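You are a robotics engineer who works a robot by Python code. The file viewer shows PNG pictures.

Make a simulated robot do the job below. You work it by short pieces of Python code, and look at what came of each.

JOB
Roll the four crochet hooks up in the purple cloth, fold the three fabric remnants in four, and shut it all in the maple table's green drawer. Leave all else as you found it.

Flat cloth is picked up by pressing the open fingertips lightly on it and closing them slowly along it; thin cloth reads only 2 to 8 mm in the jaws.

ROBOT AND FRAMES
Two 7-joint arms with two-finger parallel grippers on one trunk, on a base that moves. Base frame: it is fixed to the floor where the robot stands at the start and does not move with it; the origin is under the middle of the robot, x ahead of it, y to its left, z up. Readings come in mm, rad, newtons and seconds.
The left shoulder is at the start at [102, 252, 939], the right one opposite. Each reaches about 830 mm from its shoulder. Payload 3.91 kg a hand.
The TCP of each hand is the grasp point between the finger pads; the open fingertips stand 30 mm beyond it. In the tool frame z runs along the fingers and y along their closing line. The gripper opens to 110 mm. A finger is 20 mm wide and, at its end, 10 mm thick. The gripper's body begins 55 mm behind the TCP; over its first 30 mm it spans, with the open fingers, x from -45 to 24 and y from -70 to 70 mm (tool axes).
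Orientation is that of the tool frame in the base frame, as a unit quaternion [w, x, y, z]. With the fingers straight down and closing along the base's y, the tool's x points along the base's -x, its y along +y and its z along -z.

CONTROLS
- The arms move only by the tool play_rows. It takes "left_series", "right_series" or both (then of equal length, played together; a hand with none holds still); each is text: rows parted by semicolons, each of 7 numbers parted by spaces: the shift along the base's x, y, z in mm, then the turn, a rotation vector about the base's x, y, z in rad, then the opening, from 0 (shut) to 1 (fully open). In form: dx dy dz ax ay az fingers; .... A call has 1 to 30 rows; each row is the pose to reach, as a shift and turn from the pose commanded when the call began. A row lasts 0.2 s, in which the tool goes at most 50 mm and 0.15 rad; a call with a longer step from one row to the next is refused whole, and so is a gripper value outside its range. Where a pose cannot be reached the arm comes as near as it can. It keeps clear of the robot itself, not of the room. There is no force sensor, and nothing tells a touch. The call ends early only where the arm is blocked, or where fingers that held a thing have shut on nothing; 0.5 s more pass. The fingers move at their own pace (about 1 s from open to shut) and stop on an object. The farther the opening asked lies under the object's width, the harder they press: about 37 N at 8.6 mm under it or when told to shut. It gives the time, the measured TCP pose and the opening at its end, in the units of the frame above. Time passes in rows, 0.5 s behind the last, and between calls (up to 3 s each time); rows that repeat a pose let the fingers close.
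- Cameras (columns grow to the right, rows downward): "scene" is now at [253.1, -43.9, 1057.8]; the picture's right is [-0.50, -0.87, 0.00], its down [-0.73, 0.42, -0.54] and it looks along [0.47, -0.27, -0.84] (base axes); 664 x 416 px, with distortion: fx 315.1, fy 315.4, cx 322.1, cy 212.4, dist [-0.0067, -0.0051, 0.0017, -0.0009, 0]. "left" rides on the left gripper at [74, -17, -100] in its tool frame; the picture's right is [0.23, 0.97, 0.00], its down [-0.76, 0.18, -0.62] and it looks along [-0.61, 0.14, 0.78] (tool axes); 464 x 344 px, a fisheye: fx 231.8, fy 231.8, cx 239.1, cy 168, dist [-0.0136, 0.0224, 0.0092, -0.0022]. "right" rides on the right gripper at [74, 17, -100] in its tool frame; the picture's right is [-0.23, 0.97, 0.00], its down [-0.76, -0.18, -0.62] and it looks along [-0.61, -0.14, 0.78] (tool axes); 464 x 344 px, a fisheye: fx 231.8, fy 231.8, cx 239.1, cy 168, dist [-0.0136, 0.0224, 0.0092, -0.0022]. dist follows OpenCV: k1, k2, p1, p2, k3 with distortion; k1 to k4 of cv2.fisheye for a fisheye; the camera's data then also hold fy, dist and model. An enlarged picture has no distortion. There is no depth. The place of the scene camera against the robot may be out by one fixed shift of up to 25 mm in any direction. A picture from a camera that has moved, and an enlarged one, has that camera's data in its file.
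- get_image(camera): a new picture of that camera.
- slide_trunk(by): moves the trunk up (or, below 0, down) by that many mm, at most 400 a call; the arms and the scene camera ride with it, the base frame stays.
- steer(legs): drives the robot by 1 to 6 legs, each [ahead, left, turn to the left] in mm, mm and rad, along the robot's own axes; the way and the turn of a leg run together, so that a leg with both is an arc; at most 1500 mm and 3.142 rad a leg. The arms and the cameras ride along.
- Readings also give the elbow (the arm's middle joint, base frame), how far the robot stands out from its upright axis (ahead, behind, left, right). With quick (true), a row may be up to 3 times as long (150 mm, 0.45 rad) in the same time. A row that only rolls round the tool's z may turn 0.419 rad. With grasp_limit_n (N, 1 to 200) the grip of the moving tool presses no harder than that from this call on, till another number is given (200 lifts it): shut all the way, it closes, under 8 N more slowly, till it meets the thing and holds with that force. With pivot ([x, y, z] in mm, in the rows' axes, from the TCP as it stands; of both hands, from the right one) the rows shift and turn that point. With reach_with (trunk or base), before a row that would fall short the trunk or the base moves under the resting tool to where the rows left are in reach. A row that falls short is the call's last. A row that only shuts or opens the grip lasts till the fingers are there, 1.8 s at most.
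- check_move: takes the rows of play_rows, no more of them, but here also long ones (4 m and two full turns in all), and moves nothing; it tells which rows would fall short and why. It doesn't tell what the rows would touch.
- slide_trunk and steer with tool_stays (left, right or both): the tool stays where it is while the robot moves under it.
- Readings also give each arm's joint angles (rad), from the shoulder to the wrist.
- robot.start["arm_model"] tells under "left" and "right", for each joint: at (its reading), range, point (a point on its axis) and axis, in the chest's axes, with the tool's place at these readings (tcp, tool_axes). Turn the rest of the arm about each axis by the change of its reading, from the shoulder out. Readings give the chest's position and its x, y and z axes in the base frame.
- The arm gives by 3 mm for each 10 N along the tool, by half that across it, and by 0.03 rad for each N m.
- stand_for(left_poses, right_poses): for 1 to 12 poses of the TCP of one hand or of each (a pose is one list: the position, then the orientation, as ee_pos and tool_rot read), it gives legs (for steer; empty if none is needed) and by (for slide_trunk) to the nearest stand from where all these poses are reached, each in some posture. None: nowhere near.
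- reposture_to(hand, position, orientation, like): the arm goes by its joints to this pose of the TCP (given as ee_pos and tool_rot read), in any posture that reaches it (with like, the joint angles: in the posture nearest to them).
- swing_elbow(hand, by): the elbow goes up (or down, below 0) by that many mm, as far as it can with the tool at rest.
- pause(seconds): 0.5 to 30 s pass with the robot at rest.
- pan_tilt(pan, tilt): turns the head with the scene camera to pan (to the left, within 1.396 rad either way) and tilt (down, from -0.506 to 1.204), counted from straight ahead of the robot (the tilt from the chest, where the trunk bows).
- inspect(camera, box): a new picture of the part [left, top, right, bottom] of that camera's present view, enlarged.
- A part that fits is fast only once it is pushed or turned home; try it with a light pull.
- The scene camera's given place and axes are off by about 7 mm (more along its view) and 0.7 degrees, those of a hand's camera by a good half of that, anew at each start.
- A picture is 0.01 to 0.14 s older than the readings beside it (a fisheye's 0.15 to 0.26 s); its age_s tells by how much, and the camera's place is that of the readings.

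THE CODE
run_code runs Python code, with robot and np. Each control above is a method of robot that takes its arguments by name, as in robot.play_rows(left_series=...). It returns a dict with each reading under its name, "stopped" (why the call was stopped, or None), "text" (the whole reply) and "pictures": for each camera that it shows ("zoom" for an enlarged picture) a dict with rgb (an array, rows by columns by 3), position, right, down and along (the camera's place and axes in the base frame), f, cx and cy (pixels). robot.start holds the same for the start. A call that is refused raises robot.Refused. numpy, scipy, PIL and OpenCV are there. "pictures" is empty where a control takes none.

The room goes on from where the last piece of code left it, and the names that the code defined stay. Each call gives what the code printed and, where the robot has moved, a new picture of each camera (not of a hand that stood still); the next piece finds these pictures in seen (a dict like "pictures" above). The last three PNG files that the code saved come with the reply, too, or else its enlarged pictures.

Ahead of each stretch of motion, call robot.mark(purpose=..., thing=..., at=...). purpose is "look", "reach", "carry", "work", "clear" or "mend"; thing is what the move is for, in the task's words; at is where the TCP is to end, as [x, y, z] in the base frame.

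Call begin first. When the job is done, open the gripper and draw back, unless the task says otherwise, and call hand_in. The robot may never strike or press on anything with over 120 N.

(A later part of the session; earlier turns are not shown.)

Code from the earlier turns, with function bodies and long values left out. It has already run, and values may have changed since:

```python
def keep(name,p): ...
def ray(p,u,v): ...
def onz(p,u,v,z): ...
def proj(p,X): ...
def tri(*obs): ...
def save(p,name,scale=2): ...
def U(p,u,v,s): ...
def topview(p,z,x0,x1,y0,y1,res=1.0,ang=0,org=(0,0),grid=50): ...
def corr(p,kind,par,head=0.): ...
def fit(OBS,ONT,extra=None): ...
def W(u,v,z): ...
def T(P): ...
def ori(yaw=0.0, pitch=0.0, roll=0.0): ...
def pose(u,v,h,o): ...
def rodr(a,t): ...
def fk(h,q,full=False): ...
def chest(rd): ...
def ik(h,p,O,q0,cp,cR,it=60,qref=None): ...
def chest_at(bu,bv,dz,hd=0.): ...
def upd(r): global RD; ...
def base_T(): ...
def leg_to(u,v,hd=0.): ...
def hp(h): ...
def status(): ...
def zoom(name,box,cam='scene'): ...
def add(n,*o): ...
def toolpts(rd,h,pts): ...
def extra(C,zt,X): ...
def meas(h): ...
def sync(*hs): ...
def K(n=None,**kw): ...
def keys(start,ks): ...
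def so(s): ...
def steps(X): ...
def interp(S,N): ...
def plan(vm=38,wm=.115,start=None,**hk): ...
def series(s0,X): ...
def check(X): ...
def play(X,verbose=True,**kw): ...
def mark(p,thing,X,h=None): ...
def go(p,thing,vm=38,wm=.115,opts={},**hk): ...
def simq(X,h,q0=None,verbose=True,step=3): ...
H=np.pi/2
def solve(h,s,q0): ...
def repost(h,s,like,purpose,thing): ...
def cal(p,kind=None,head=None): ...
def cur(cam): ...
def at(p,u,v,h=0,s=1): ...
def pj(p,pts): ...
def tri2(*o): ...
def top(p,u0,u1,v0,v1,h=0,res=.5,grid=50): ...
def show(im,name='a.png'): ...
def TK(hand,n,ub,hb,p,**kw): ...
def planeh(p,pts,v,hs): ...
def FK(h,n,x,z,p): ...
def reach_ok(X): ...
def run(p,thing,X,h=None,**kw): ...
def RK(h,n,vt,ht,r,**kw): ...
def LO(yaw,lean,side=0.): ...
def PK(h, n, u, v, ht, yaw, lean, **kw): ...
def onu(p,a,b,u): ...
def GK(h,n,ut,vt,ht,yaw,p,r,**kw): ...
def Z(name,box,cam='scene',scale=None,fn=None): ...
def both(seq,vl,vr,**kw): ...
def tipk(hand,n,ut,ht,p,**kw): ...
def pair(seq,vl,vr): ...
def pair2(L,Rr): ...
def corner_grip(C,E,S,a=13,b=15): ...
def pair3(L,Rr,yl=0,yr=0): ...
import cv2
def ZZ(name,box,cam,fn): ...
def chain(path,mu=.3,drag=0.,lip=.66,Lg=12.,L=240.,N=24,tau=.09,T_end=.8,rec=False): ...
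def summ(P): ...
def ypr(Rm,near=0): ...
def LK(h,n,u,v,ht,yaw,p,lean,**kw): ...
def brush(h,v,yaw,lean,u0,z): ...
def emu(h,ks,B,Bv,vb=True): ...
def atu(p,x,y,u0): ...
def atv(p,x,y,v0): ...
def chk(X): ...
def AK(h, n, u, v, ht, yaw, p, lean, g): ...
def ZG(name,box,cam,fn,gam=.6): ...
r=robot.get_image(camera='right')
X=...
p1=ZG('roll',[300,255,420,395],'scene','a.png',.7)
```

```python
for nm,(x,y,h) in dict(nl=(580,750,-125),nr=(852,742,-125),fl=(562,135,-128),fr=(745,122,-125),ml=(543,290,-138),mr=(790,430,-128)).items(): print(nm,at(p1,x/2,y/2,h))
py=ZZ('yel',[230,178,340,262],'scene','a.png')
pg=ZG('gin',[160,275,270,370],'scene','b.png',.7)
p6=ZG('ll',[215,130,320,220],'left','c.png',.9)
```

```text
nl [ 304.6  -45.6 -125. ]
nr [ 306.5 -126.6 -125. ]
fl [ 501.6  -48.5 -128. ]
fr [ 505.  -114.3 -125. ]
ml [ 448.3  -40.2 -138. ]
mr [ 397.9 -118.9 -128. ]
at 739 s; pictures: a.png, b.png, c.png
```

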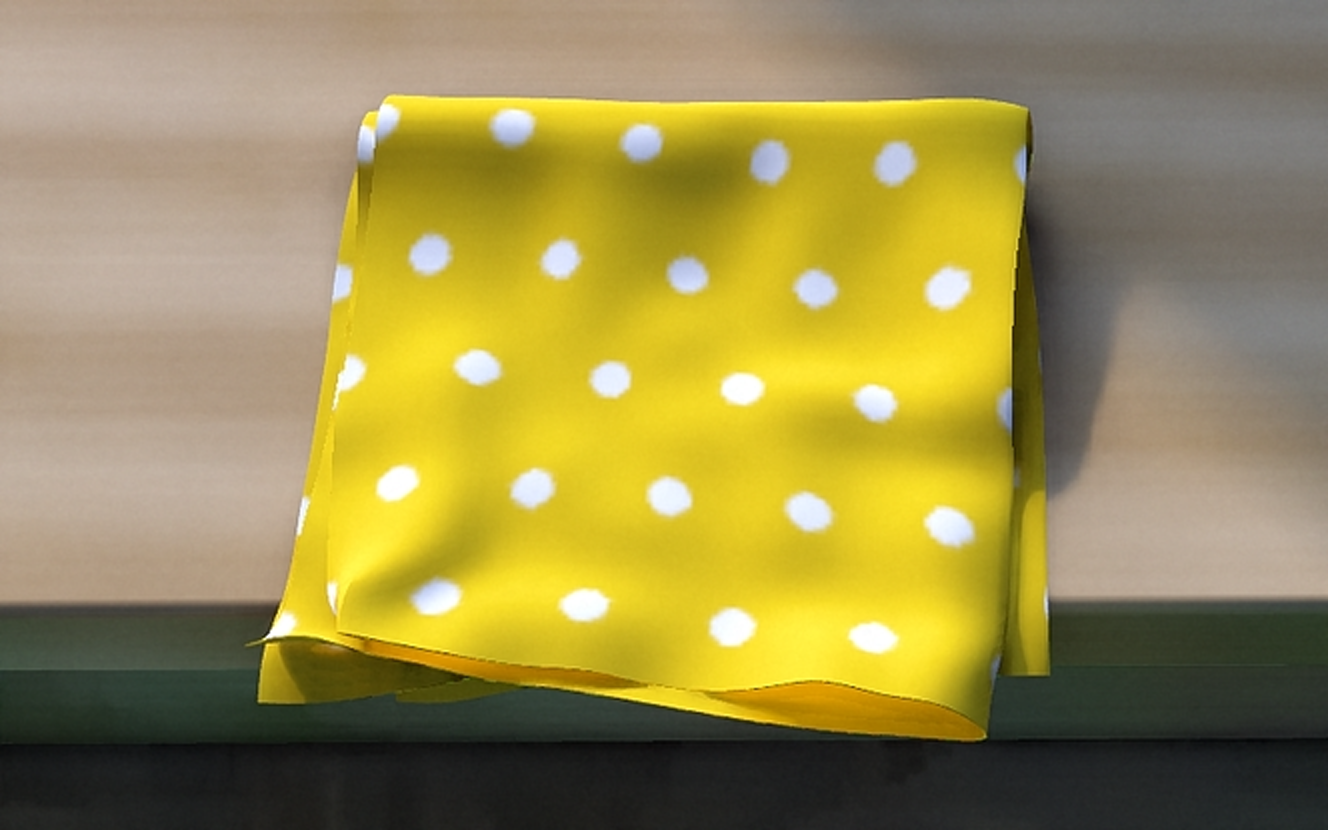

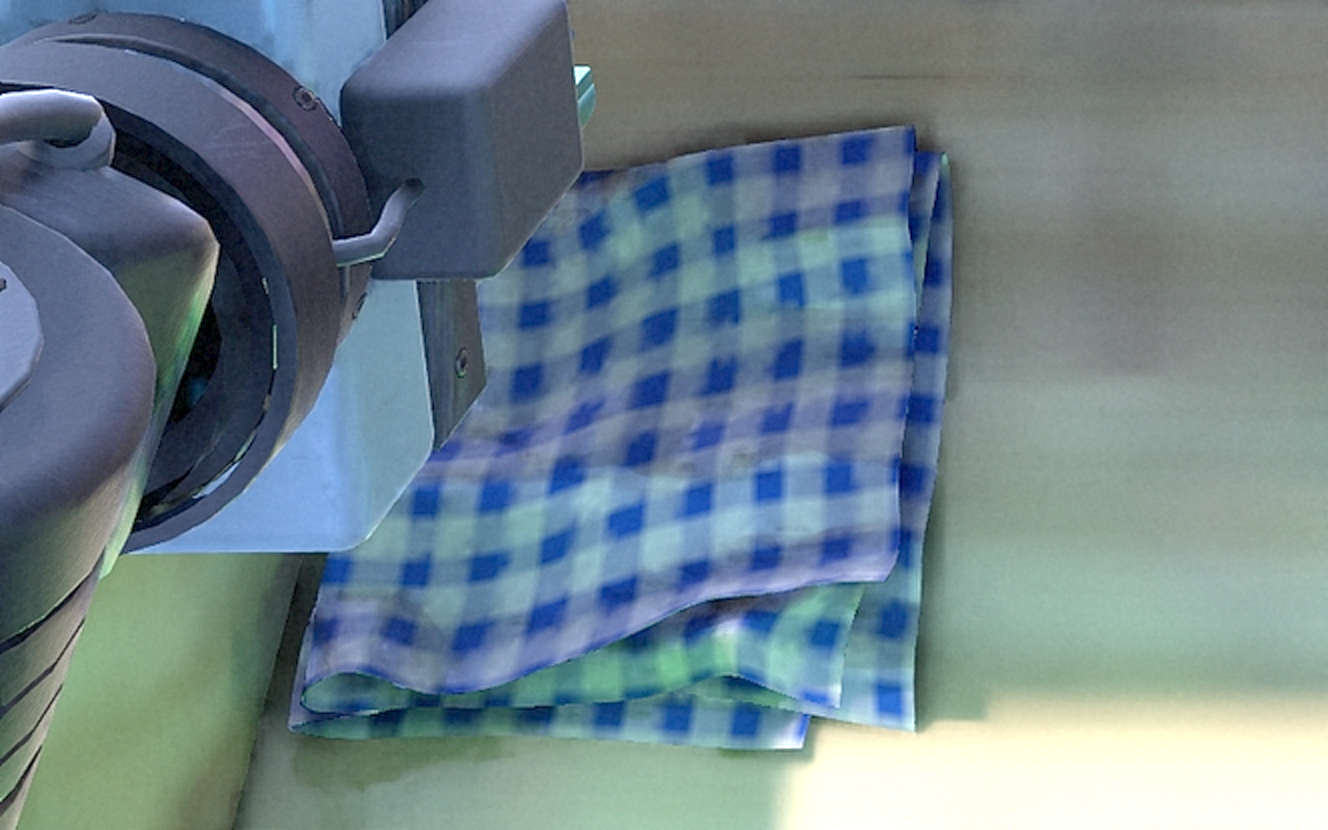

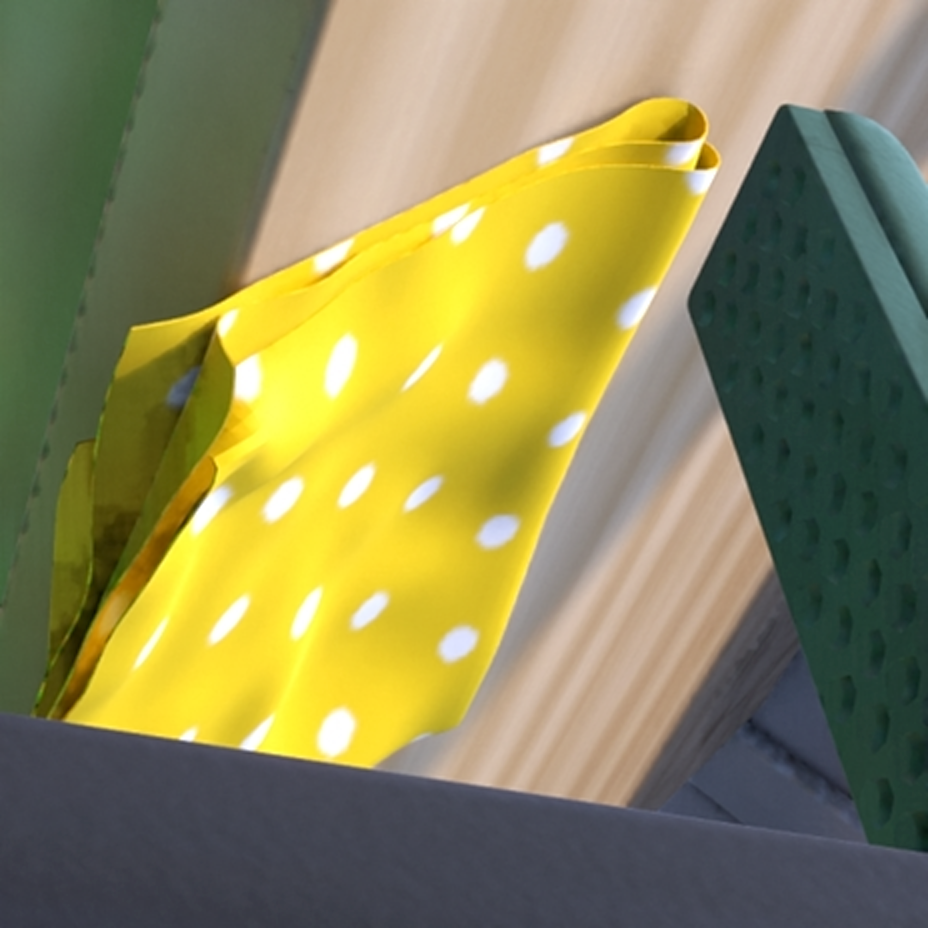

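```python
def t2(pa,a,pb,b): return tri2((pa,(a[0]+.5)/2-.5,(a[1]+.5)/2-.5),(pb,(b[0]+.5)/2-.5,(b[1]+.5)/2-.5))
print('A',t2(py,(258,703),p6,(133,326)))
print('B',t2(py,(248,645),p6,(217,325)))
print('C',t2(py,(337,630),p6,(213,457)))
print('D',t2(py,(400,700),p6,(80,443)))
print('farL',t2(py,(388,97),p6,(718,160)))
p7=ZG('ry',[335,150,425,220],'right','a.png',.9)
for nm,(x,y,h) in dict(R1=(1048,675,-6),R2=(987,738,4),farR=(1028,110,10),farL=(388,97,10),edge=(1150,600,0),edgeL=(150,603,0)).items(): print(nm,at(py,x/2,y/2,h))
for nm,(x,y) in dict(fr=(945,155),nr=(913,728),top=(888,580),s2=(840,705),low=(805,745),nl=(293,728)).items(): print('gin',nm,at(pg,x/2,y/2,-137))
```

```text
A (array([507. , 139.8,  -8.7]), array([1.4, 1.4]))
B (array([515.1, 141.4,  -2. ]), array([1.1, 1.1]))
C (array([515.1, 123.8,   3.2]), array([0.9, 0.9]))
D (array([510.7, 114.8, -14.6]), array([1.3, 1.3]))
farL (array([641.3, 129.3,   4.9]), array([1., 1.]))
R1 [509.4  -7.4  -6. ]
R2 [490.9   3.7   4. ]
farR [631.9  -4.   10. ]
farL [635.9 127.   10. ]
edge [521.8 -26.4  -0. ]
edgeL [521.8 159.6  -0. ]
gin fr [ 472.6  153.6 -137. ]
gin nr [ 345.3  143.1 -137. ]
gin top [ 375.4  152.9 -137. ]
gin s2 [ 349.9  159.4 -137. ]
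gin low [ 342.   165.7 -137. ]
gin nl [ 345.7  275.7 -137. ]
at 739 s; pictures: a.png
```

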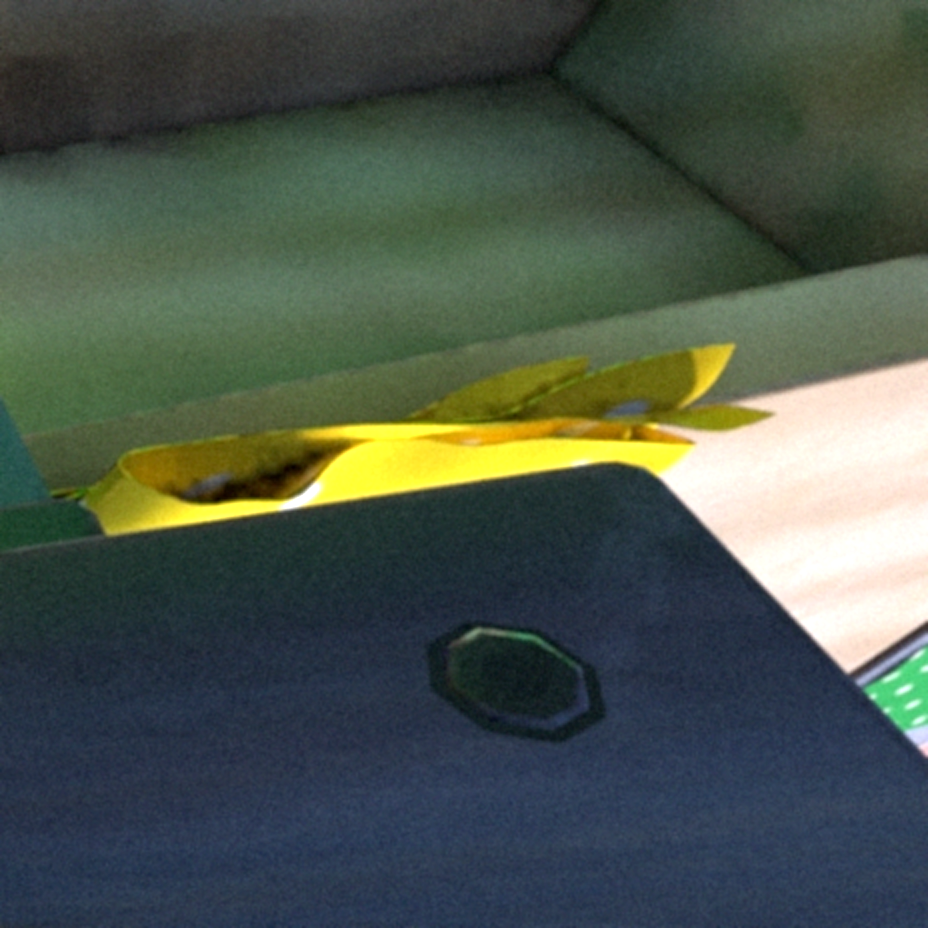

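```python
vL,vR,lL,lR=108,14,-.16,.16
X=plan(right=[K(5,u=420,v=-85,h=32,yaw=1.0,pitch=.55,roll=.22,g=70),LK('right',5,462,-8,4,H,.95,lR,g=80),LK('right',3,482,vR,0,H,1.0,lR,g=80)],
       left=[K(5,u=440,v=180,h=40,pitch=.9,g=78),LK('left',5,468,124,4,-H,.97,lL,g=80),LK('left',3,485,vL,0,-H,1.0,lL,g=80)])
print(X['right'][-1].round(2),X['left'][-1].round(2))
chk(X)
run('reach','yellow fabric remnant',X,'right')
p6=ZG('ll',[150,70,330,230],'left','a.png',.9)
p7=ZG('ry',[150,70,330,230],'right','b.png',.9)
```

```text
[457.08   9.22  14.4    1.81   0.98   0.29  80.  ] [460.08 112.78  11.7   -1.81   0.98  -0.29  80.  ]
18 ok
right n 18 cmd [457.1   9.2  14.4] err [-1.1  0.  -0.2] [-0.006 -0.004 -0.012] w 78.4 q [ 1.49  0.27 -1.91  1.9  -0.14 -1.49  0.32]
left n 18 cmd [460.1 112.8  11.7] err [ 0.2  0.1 -1.7] [-0.    -0.004  0.001] w 78.8 q [ 1.68  0.56 -2.15  2.08 -0.22 -1.37  0.51]
at 743 s; pictures: scene, right, left, a.png, b.png
```

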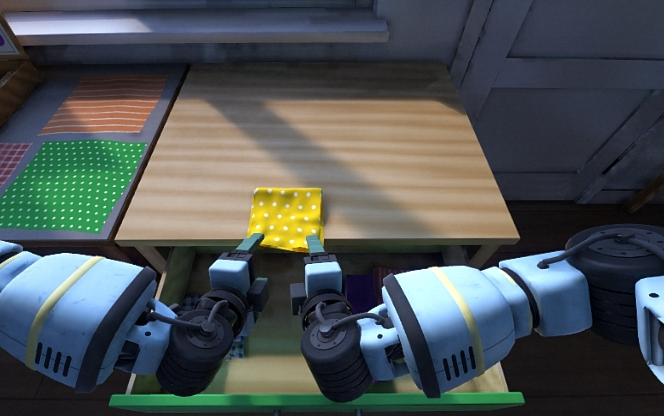

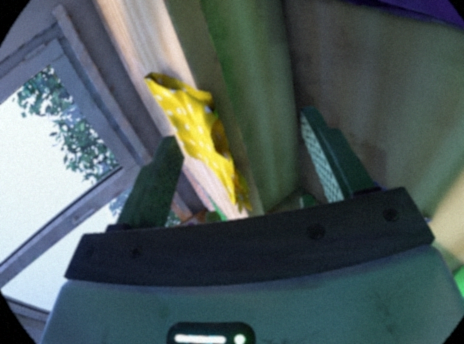

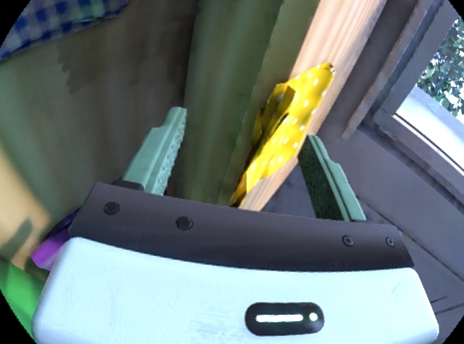

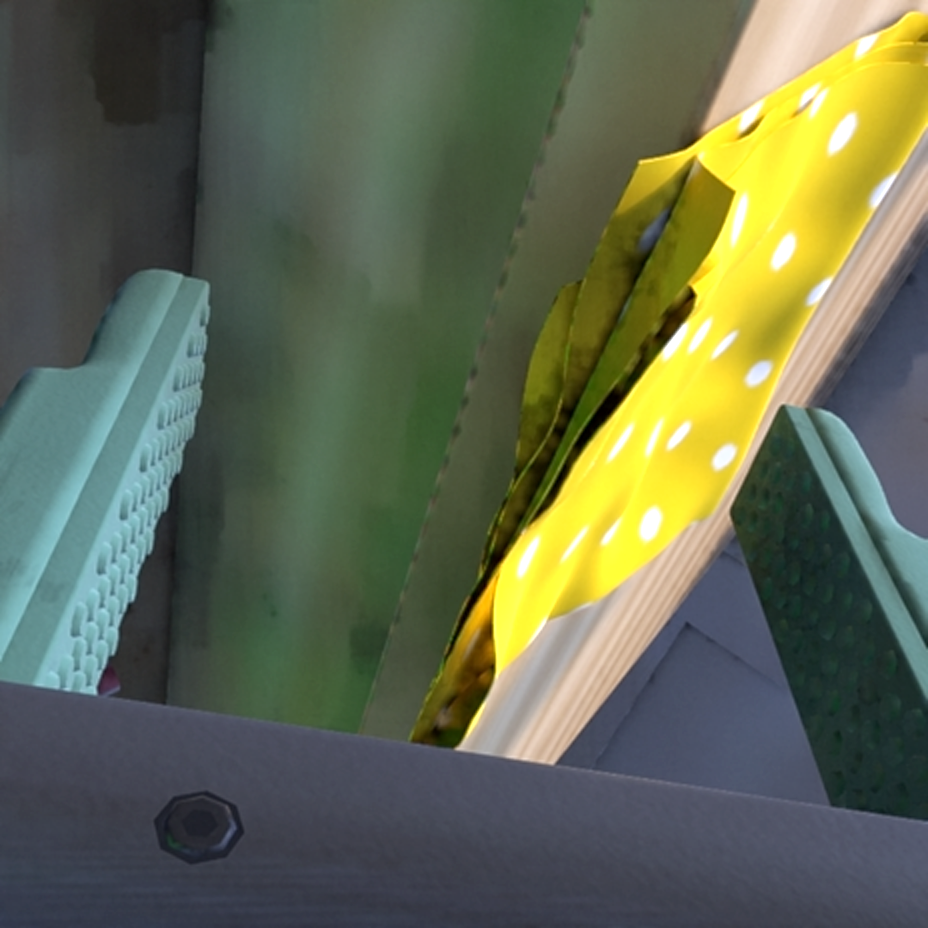

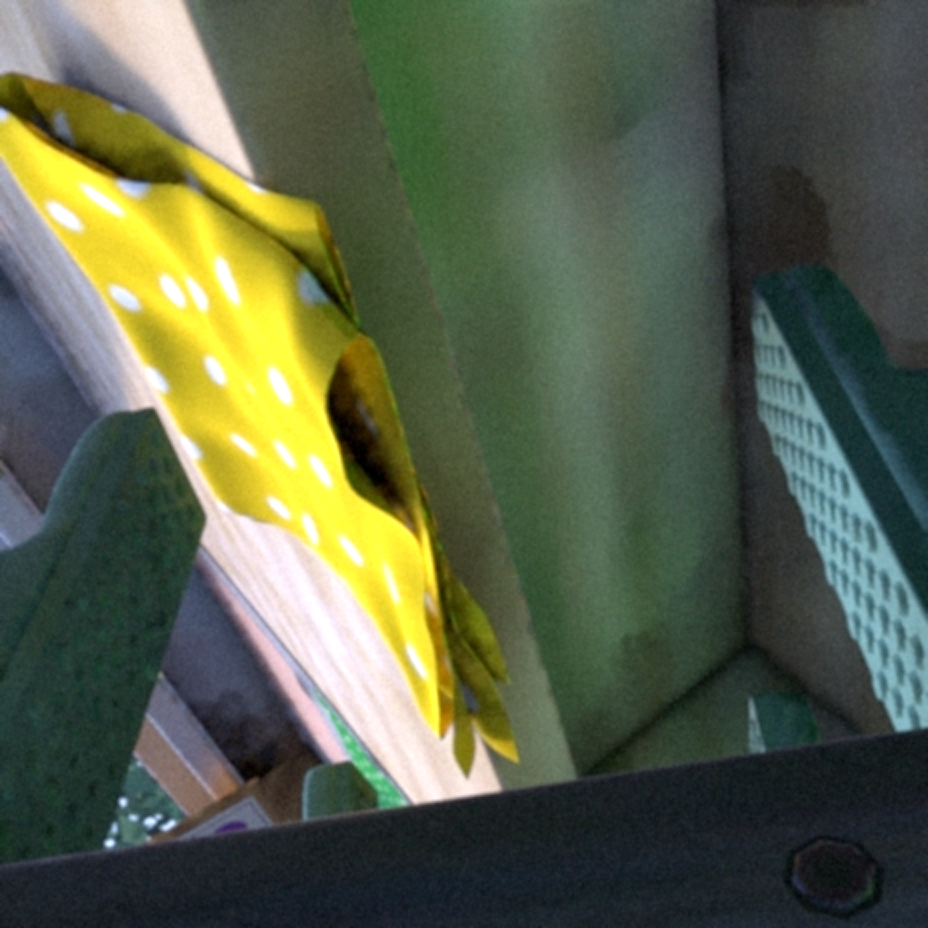

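```python
print('A',t2(p6,(638,160),p7,(518,762)),t2(py,(258,703),p6,(638,160)))
print('B',t2(p6,(735,192),p7,(468,778)),t2(py,(248,645),p6,(735,192)), t2(py,(248,645),p6,(697,155)))
print('C',t2(p6,(692,288),p7,(442,738)),t2(py,(337,630),p6,(692,288)))
print('D',t2(p6,(565,285),p7,(508,682)),t2(py,(400,700),p6,(565,285)))
print('R1',t2(py,(1048,675),p7,(320,205)))
print('R2',t2(py,(987,738),p7,(368,338)))
print('edge L',at(p6,700/2,135/2,0),at(p6,748/2,10/2,0),'edge R',at(p7,248/2,175/2,0),at(p7,190/2,20/2,0),at(p7,497/2,785/2,0))
print('low edge L',at(p6,585/2,5/2,-27),at(p6,362/2,730/2,-27),'R',at(p7,352/2,5/2,-27),at(p7,575/2,775/2,-27))
print('up tip L',t2(p6,(735,510),p7,(312,768)))
for h in ('left','right'):
    m=meas(h);Rm=ori(*m[3:6]).as_matrix()
    print(h,[(m[:3]+Rm@np.array([sx,sy*m[6]/2,30])).round(1).tolist() for sx in (-10,10) for sy in (-1,1)])
```

```text
A (array([508.5, 139.5,  -4. ]), array([0.9, 0.9])) (array([504.8, 139.4,  -4.8]), array([1.8, 1.8]))
B (array([513.5, 139.5,   7.9]), array([0.3, 0.3])) (array([509.8, 139.5,   7.5]), array([1.7, 1.7])) (array([513.2, 140.7,   0.4]), array([0.8, 0.8]))
C (array([515.6, 123.3,   8.3]), array([1.1, 1.1])) (array([512.9, 123.4,   7. ]), array([1.3, 1.3]))
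D (array([511.8, 115.6,  -9.3]), array([0.8, 0.8])) (array([509.1, 114.9, -10.6]), array([2.2, 2.2]))
R1 (array([507.4,  -7. ,  -2.8]), array([0.3, 0.3]))
R2 (array([491.1,   4. ,   3.3]), array([0.3, 0.3]))
edge L [514.5 143.5  -0. ] [513.4 159.7  -0. ] edge R [523.1  -7.8  -0. ] [521.4 -29.8  -0. ] [520.2 161.1  -0. ]
low edge L [526.9 146.9 -27. ] [521.3 -40.4 -27. ] R [530.7 -19.3 -27. ] [530.5 200.7 -27. ]
up tip L (array([510.4,  97.4,  33.3]), array([4.3, 4.3]))
left [[462.4, 98.3, -38.3], [505.2, 98.2, 27.8], [465.1, 118.1, -40.0], [507.9, 117.9, 26.1]]
right [[500.8, 24.0, 31.7], [458.1, 23.6, -34.0], [503.5, 4.2, 30.1], [460.8, 3.8, -35.6]]
at 743 s; pictures: none, as the robot has not moved
```

```python
SL=[(2,498,-40,80),(2,518.5,-36,78),(2,519,-12,56),(2,520.5,4,36),(2,528,13,22)]
SR=[(2,496,-40,80),(2,516,-36,78),(2,516.5,-12,56),(2,518.5,4,36),(2,526,13,22)]
X=plan(left=[AK('left',n,u,vL-1,ht,-H,1.0,lL,g) for n,u,ht,g in SL],right=[AK('right',n,u,vR+1,ht,H,1.0,lR,g) for n,u,ht,g in SR])
run('reach','yellow fabric remnant',X,'right')
p6=ZG('ll',[170,70,330,220],'left','a.png',.9)
p7=ZG('ry',[150,70,330,230],'right','b.png',.9)
py=ZZ('yel',[230,178,340,262],'scene','c.png')
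```

```text
left n 10 cmd [509.  111.8  34. ] err [-0.4 -0.4 -1.3] [-0.005 -0.003 -0.003] w 21.6 q [ 1.77  0.56 -2.11  2.01 -0.11 -1.26  0.47]
right n 10 cmd [507.   10.2  36.7] err [-0.4 -0.4 -0.5] [-0.006 -0.006 -0.003] w 22.0 q [ 1.57  0.29 -1.85  1.84 -0.05 -1.39  0.28]
at 745 s; pictures: scene, right, left, a.png, b.png, c.png
```

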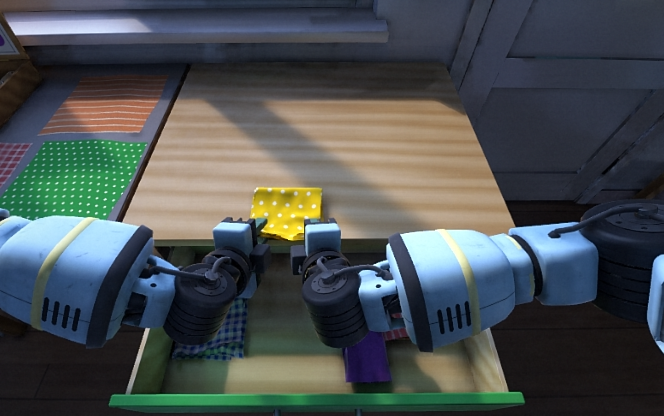

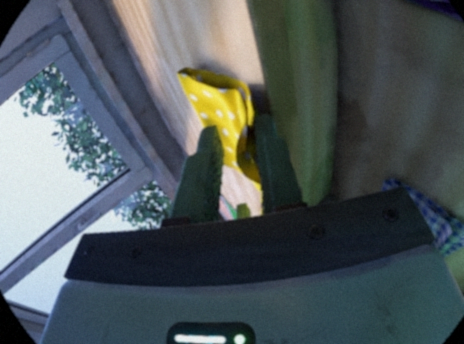

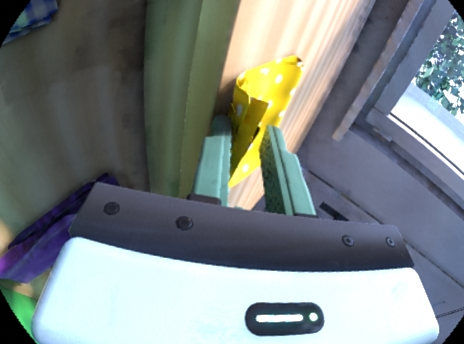

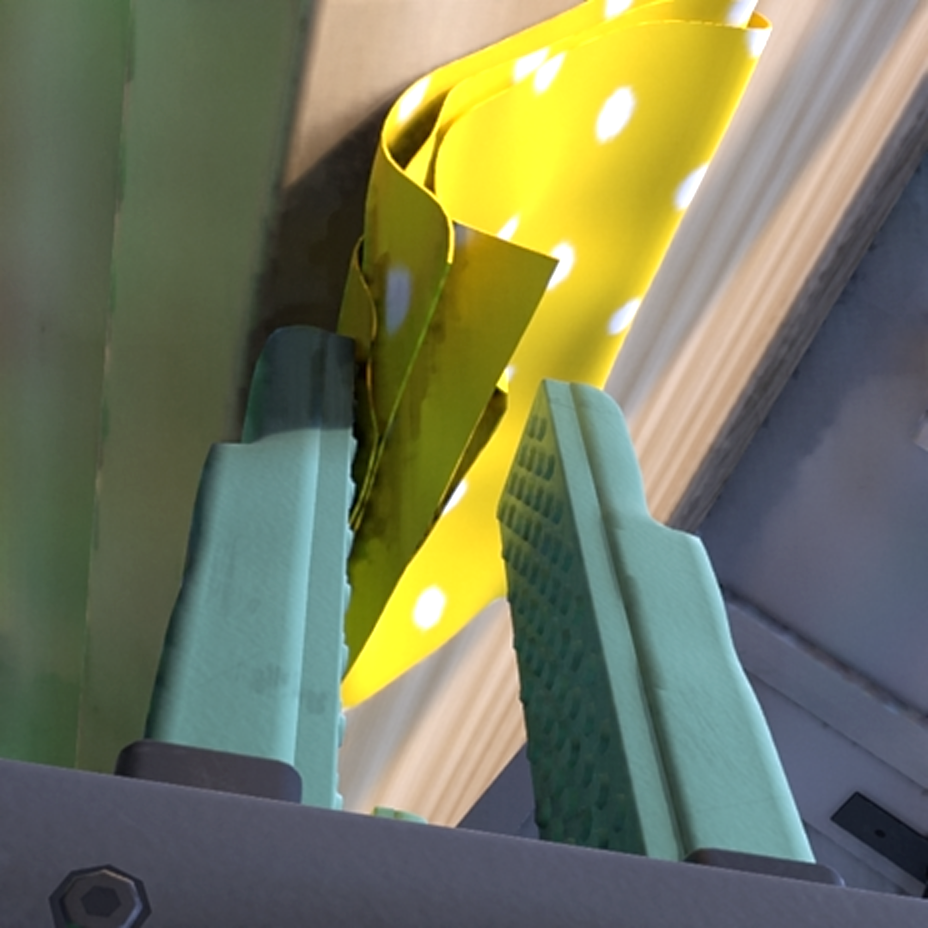

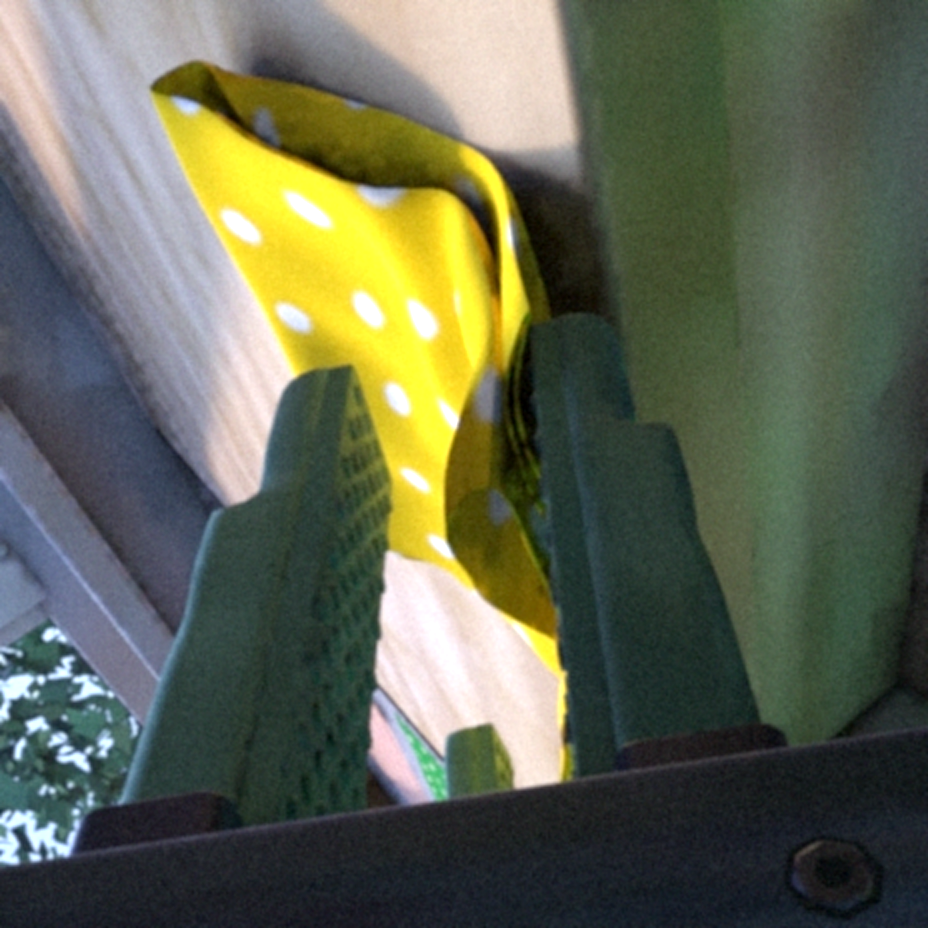

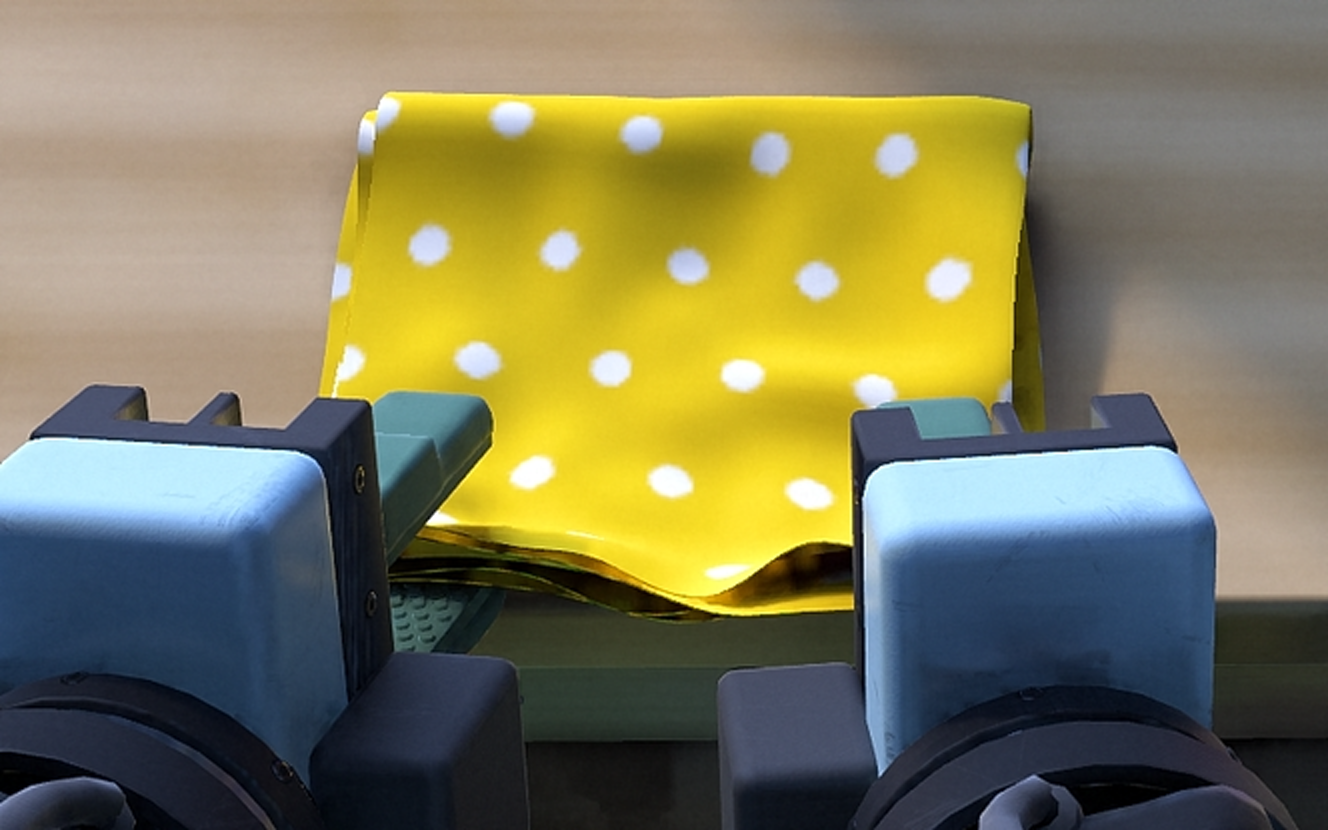

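```python
p6=ZG('ll',[210,95,280,175],'left','a.png',.6)
p7=ZG('ry',[225,170,275,225],'right','b.png',.7)
py=ZG('yel',[250,225,285,250],'scene','c.png',.6)
for h in ('left','right'):
    m=meas(h);Rm=ori(*m[3:6]).as_matrix()
    print(h,[(m[:3]+Rm@np.array([sx,sy*m[6]/2,30])).round(1).tolist() for sx in (-10,10) for sy in (-1,1)])
```

```text
left [[526.3, 96.7, 8.4], [538.0, 96.6, 26.6], [529.1, 116.4, 6.7], [540.8, 116.4, 24.9]]
right [[536.1, 24.4, 30.1], [524.1, 24.5, 11.7], [538.7, 4.7, 28.4], [526.7, 4.7, 9.9]]
at 745 s; pictures: a.png, b.png, c.png
```

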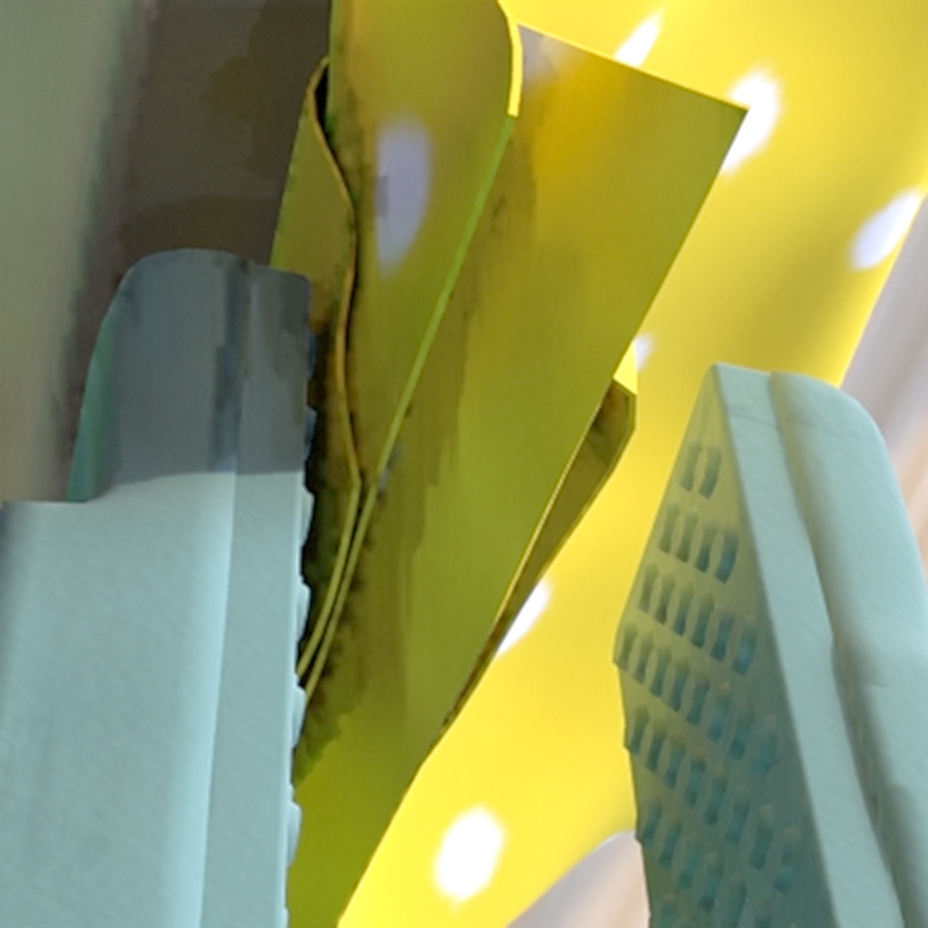

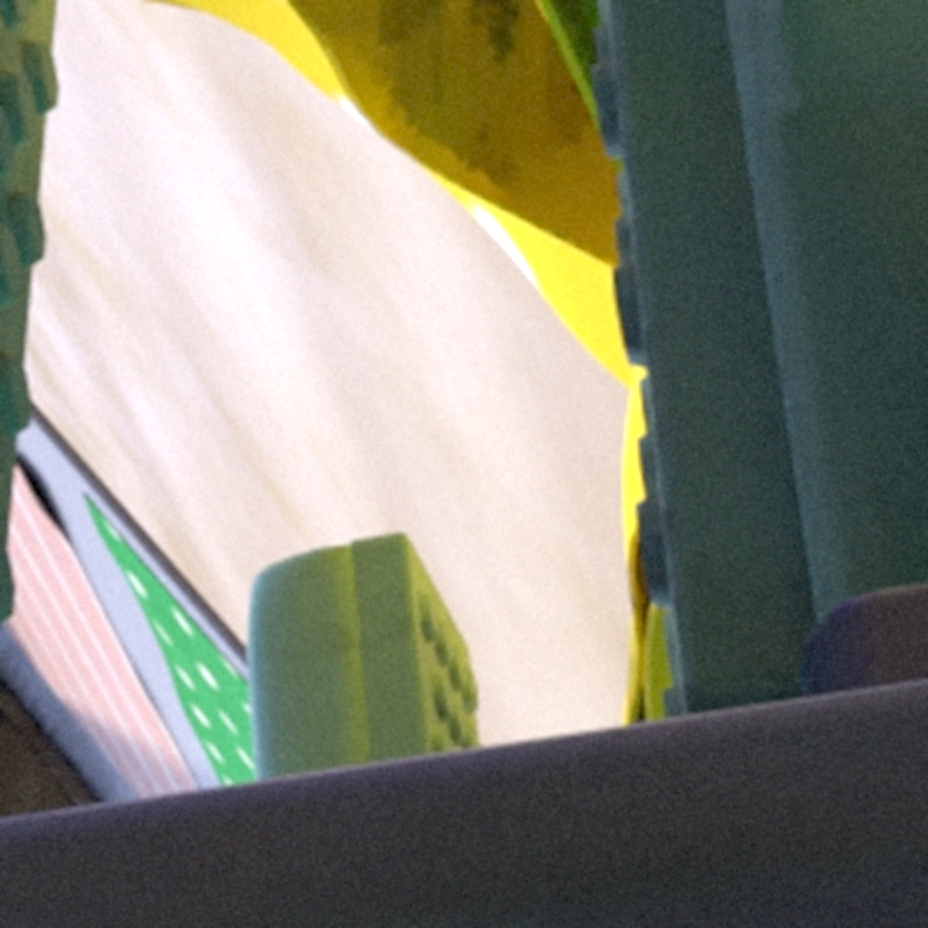

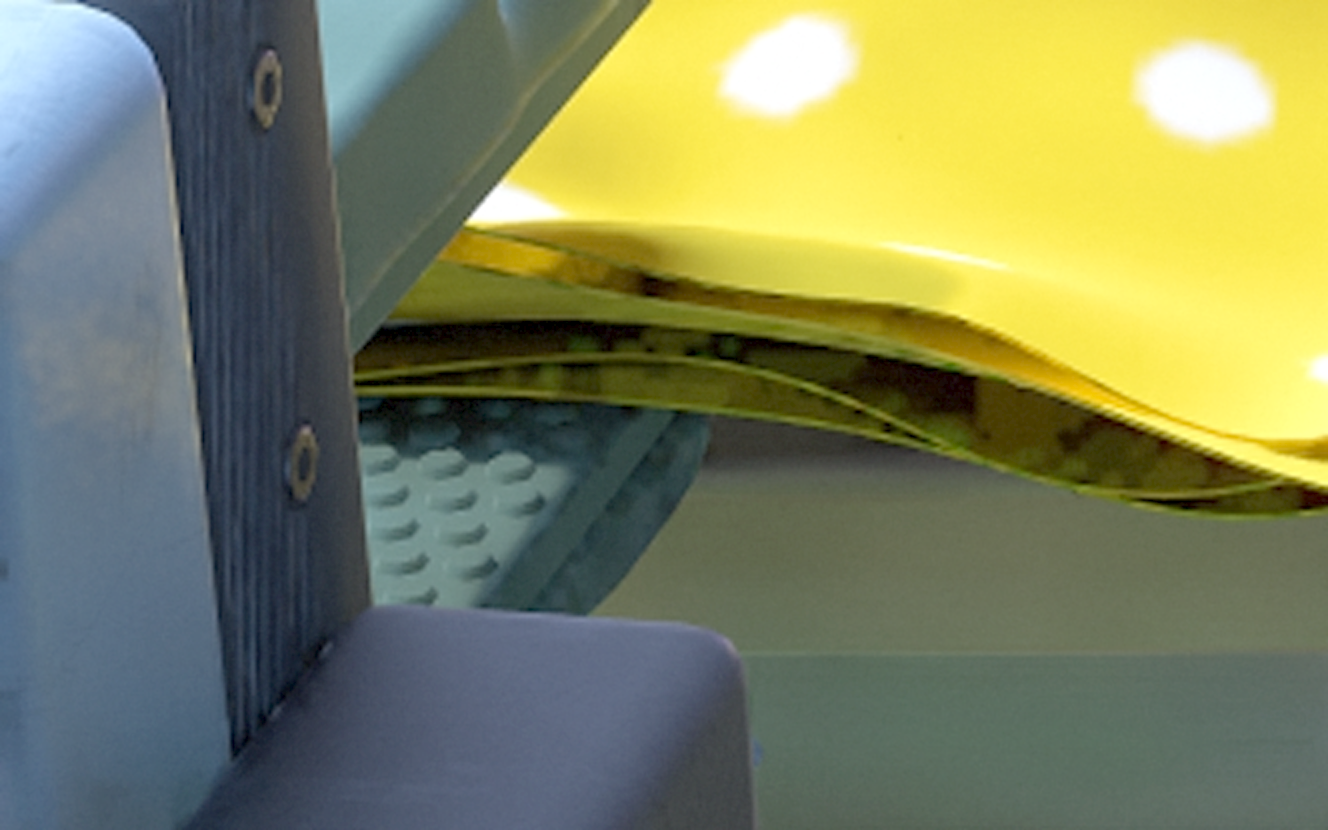

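```python
m=meas('left');Rm=ori(*m[3:6]).as_matrix()
def tool(P): return (Rm.T@(np.array(P)-m[:3])).round(1)
for nm,(x,y,v) in dict(D=(360,480,115.6),Dside=(340,380,116),Dside2=(355,210,117),Dside3=(325,60,119),De=(300,675,100),A=(510,115,139.5),Ae=(375,490,116),Ae2=(305,700,100),B=(745,108,139.5),Be=(560,490,116),Be2=(440,740,100),C=(633,410,123),Ce=(530,600,110),tipLo=(308,280,116.4),tipUp=(715,365,116.4),tipUp2=(615,655,96.6)).items():
    P=atv(p6,x/2,y/2,v);print(nm,P,tool(P))
```

```text
D [519.7 115.6  18.2] [ 6.9 -6.2 16.2]
Dside [525. 116.  13.] [ 8.5 -7.7 23.3]
Dside2 [536.9 117.    5.1] [11.8 -7.9 37.3]
Dside3 [545.  119.   -3.6] [ 15.6 -10.8  48.3]
De [520.6 100.   17.4] [-8.3 -6.4 19.9]
A [518.4 139.5  21.1] [30.1 -4.6  9.7]
Ae [519.2 116.   19.4] [ 7.1 -5.5 15.1]
Ae2 [519.2 100.   18.7] [-8.6 -6.  18.1]
B [528.8 139.5  27.7] [31.   6.6 14.8]
Be [526.9 116.   26. ] [ 7.6  4.2 18. ]
Be2 [522.4 100.   25.9] [-8.8  1.8 16.9]
C [526.8 123.   28.3] [14.3  6.1 15.5]
Ce [525.1 110.   27.2] [ 1.4  4.3 16.8]
tipLo [530.1 116.4   6.9] [ 10.1 -10.1  30.8]
tipUp [542.9 116.4  26.4] [10.2 13.2 30.9]
tipUp2 [539.9  96.6  28.1] [-9.9 13.1 30.7]
at 745 s; pictures: none, as the robot has not moved
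```

```python
X=plan(left=[AK('left',2,531,vL-1,15,-H,1.0,lL,7),AK('left',1,531.5,vL-1,16,-H,1.0,lL,0),K(1)],right=[AK('right',2,528,vR+1,15,H,1.0,lR,7),AK('right',1,528.5,vR+1,16,H,1.0,lR,0),K(1)])
run('reach','yellow fabric remnant',X,'right')
p6=ZG('ll',[190,70,310,200],'left','a.png',.7)
p7=ZG('ry',[170,70,310,210],'right','b.png',.8)
py=ZZ('yel',[230,178,340,262],'scene','c.png')
```

```text
left n 4 cmd [506.6 111.8  27.7] err [-0.8 -0.1 -1.7] [-0.006 -0.002 -0.005] w 2.4 q [ 1.75  0.55 -2.11  2.   -0.13 -1.26  0.48]
right n 4 cmd [503.6  10.2  30.4] err [-1.2 -0.  -0.6] [-0.006 -0.006 -0.003] w 2.4 q [ 1.57  0.28 -1.87  1.83 -0.06 -1.39  0.3 ]
at 746 s; pictures: scene, right, left, a.png, b.png, c.png
```

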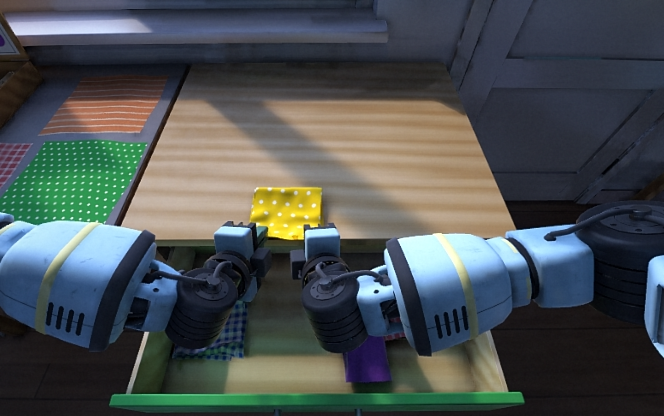

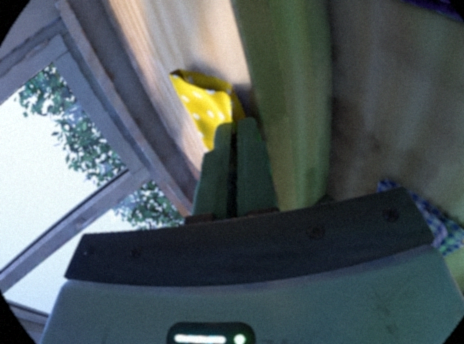

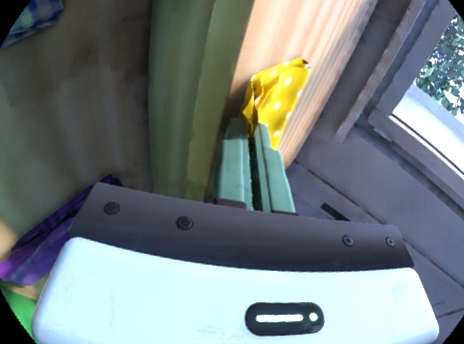

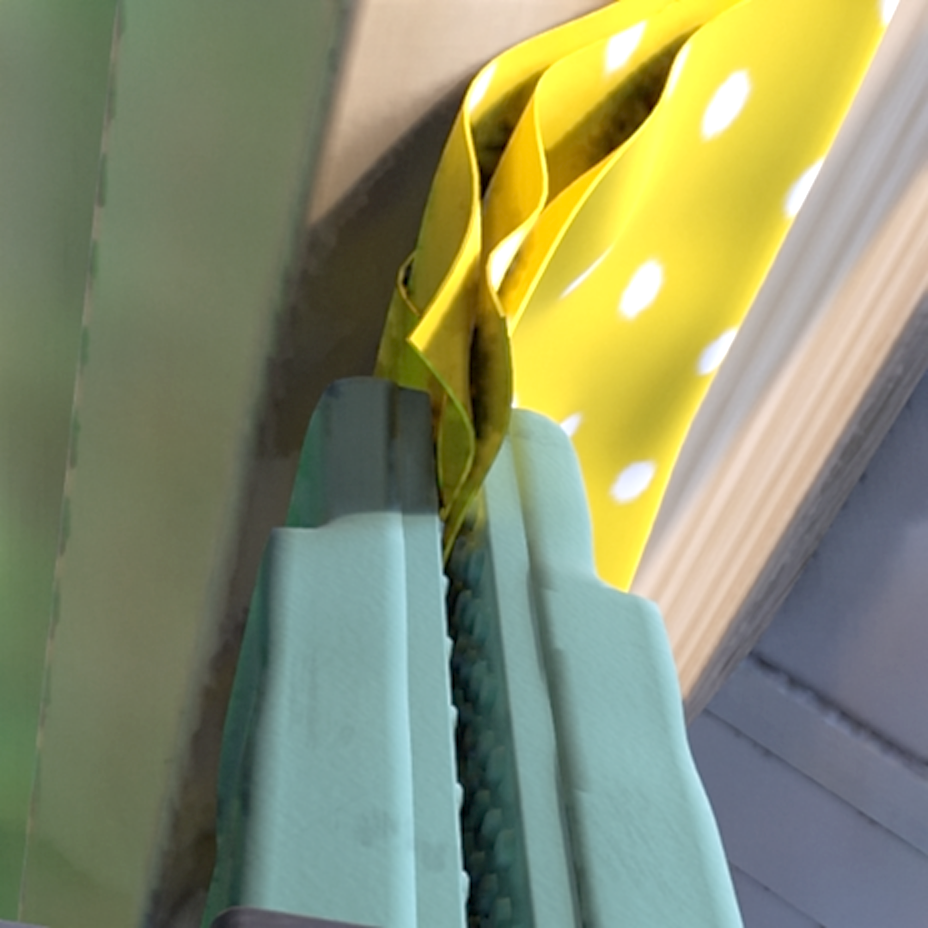

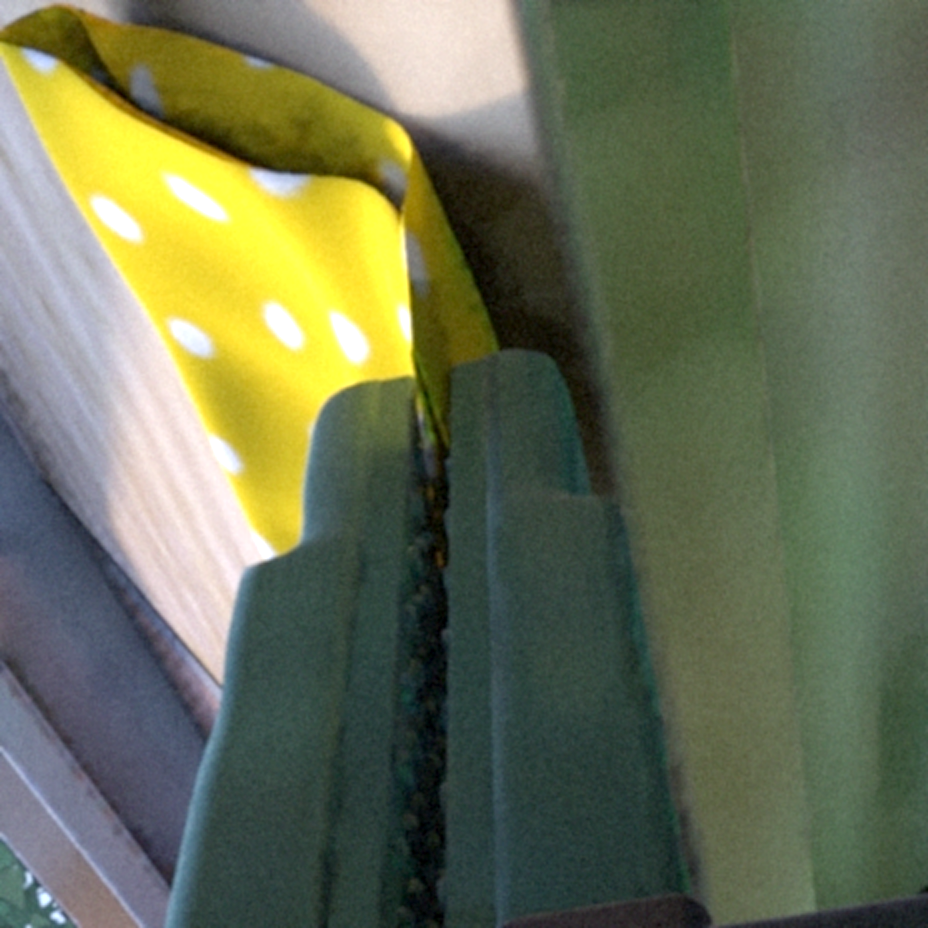

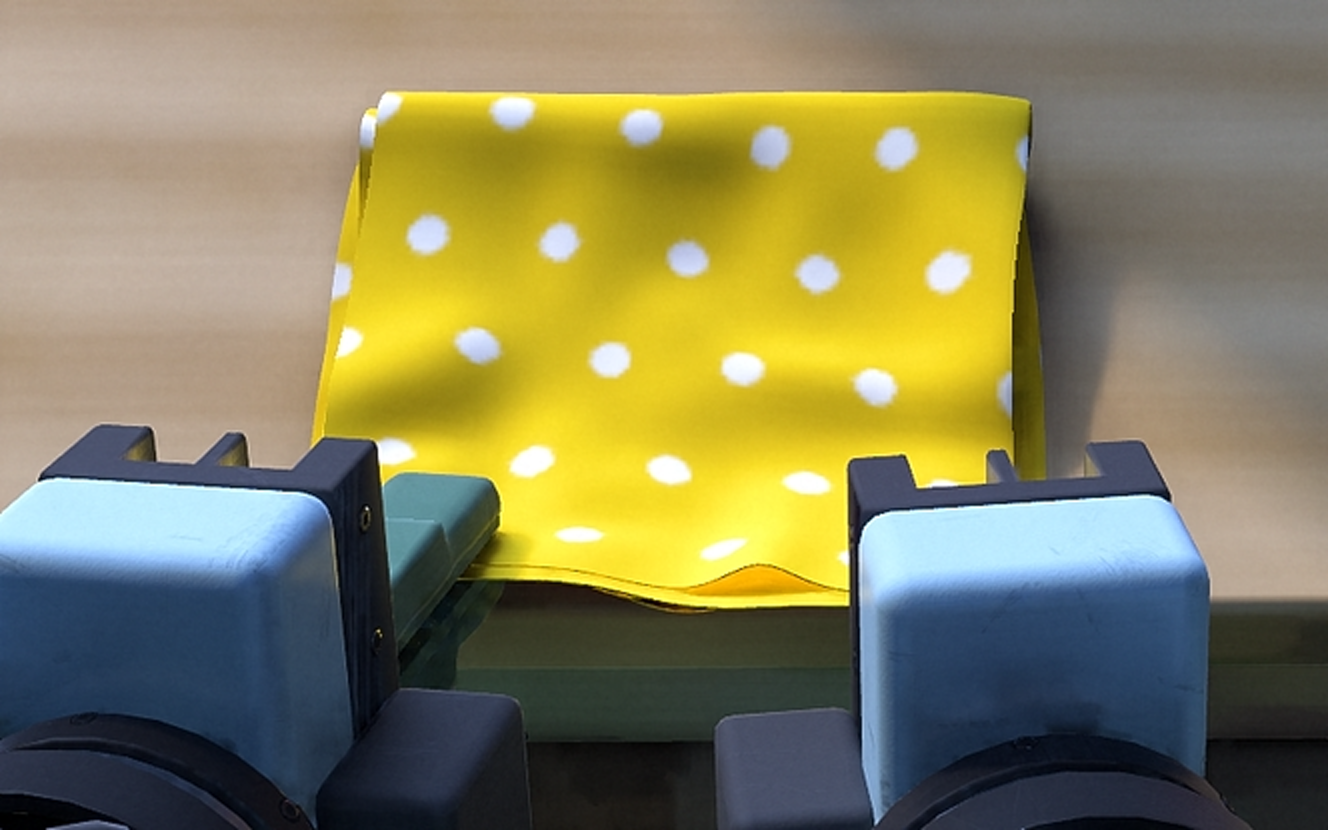

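```python
P=[(2,520,50,.93,0),(2,498,88,.8,-2),(2,471,102,.68,-6),(2,455,85,.68,-11),(2,460,45,.75,-14),(3,480,8,.8,-15)]
X=plan(left=[LK('left',n,u,vL-1+dv,ht,-H,p,lL,g=0) for n,u,ht,p,dv in P],right=[LK('right',n,u,vR+1+dv,ht,H,p,lR,g=0) for n,u,ht,p,dv in P])
run('carry','yellow fabric remnant',X,'right')
p6=ZG('ll',[100,0,340,220],'left','a.png',.7)
p7=ZG('ry',[150,0,390,220],'right','b.png',.8)
py=ZG('yel',[240,230,350,320],'scene','c.png',.8)
```

```text
left n 13 cmd [458.8  96.8  24.3] err [-0.1 -0.3 -0.4] [ 0.001 -0.004 -0.001] w 2.4 q [ 1.77  0.53 -2.1   2.12  0.1  -1.29  0.44]
right n 13 cmd [458.8  -4.8  27. ] err [-0.6 -0.1 -0.7] [-0.004 -0.002 -0.005] w 2.4 q [ 1.56  0.34 -1.83  1.98  0.13 -1.43  0.26]
at 751 s; pictures: scene, right, left, a.png, b.png, c.png
```

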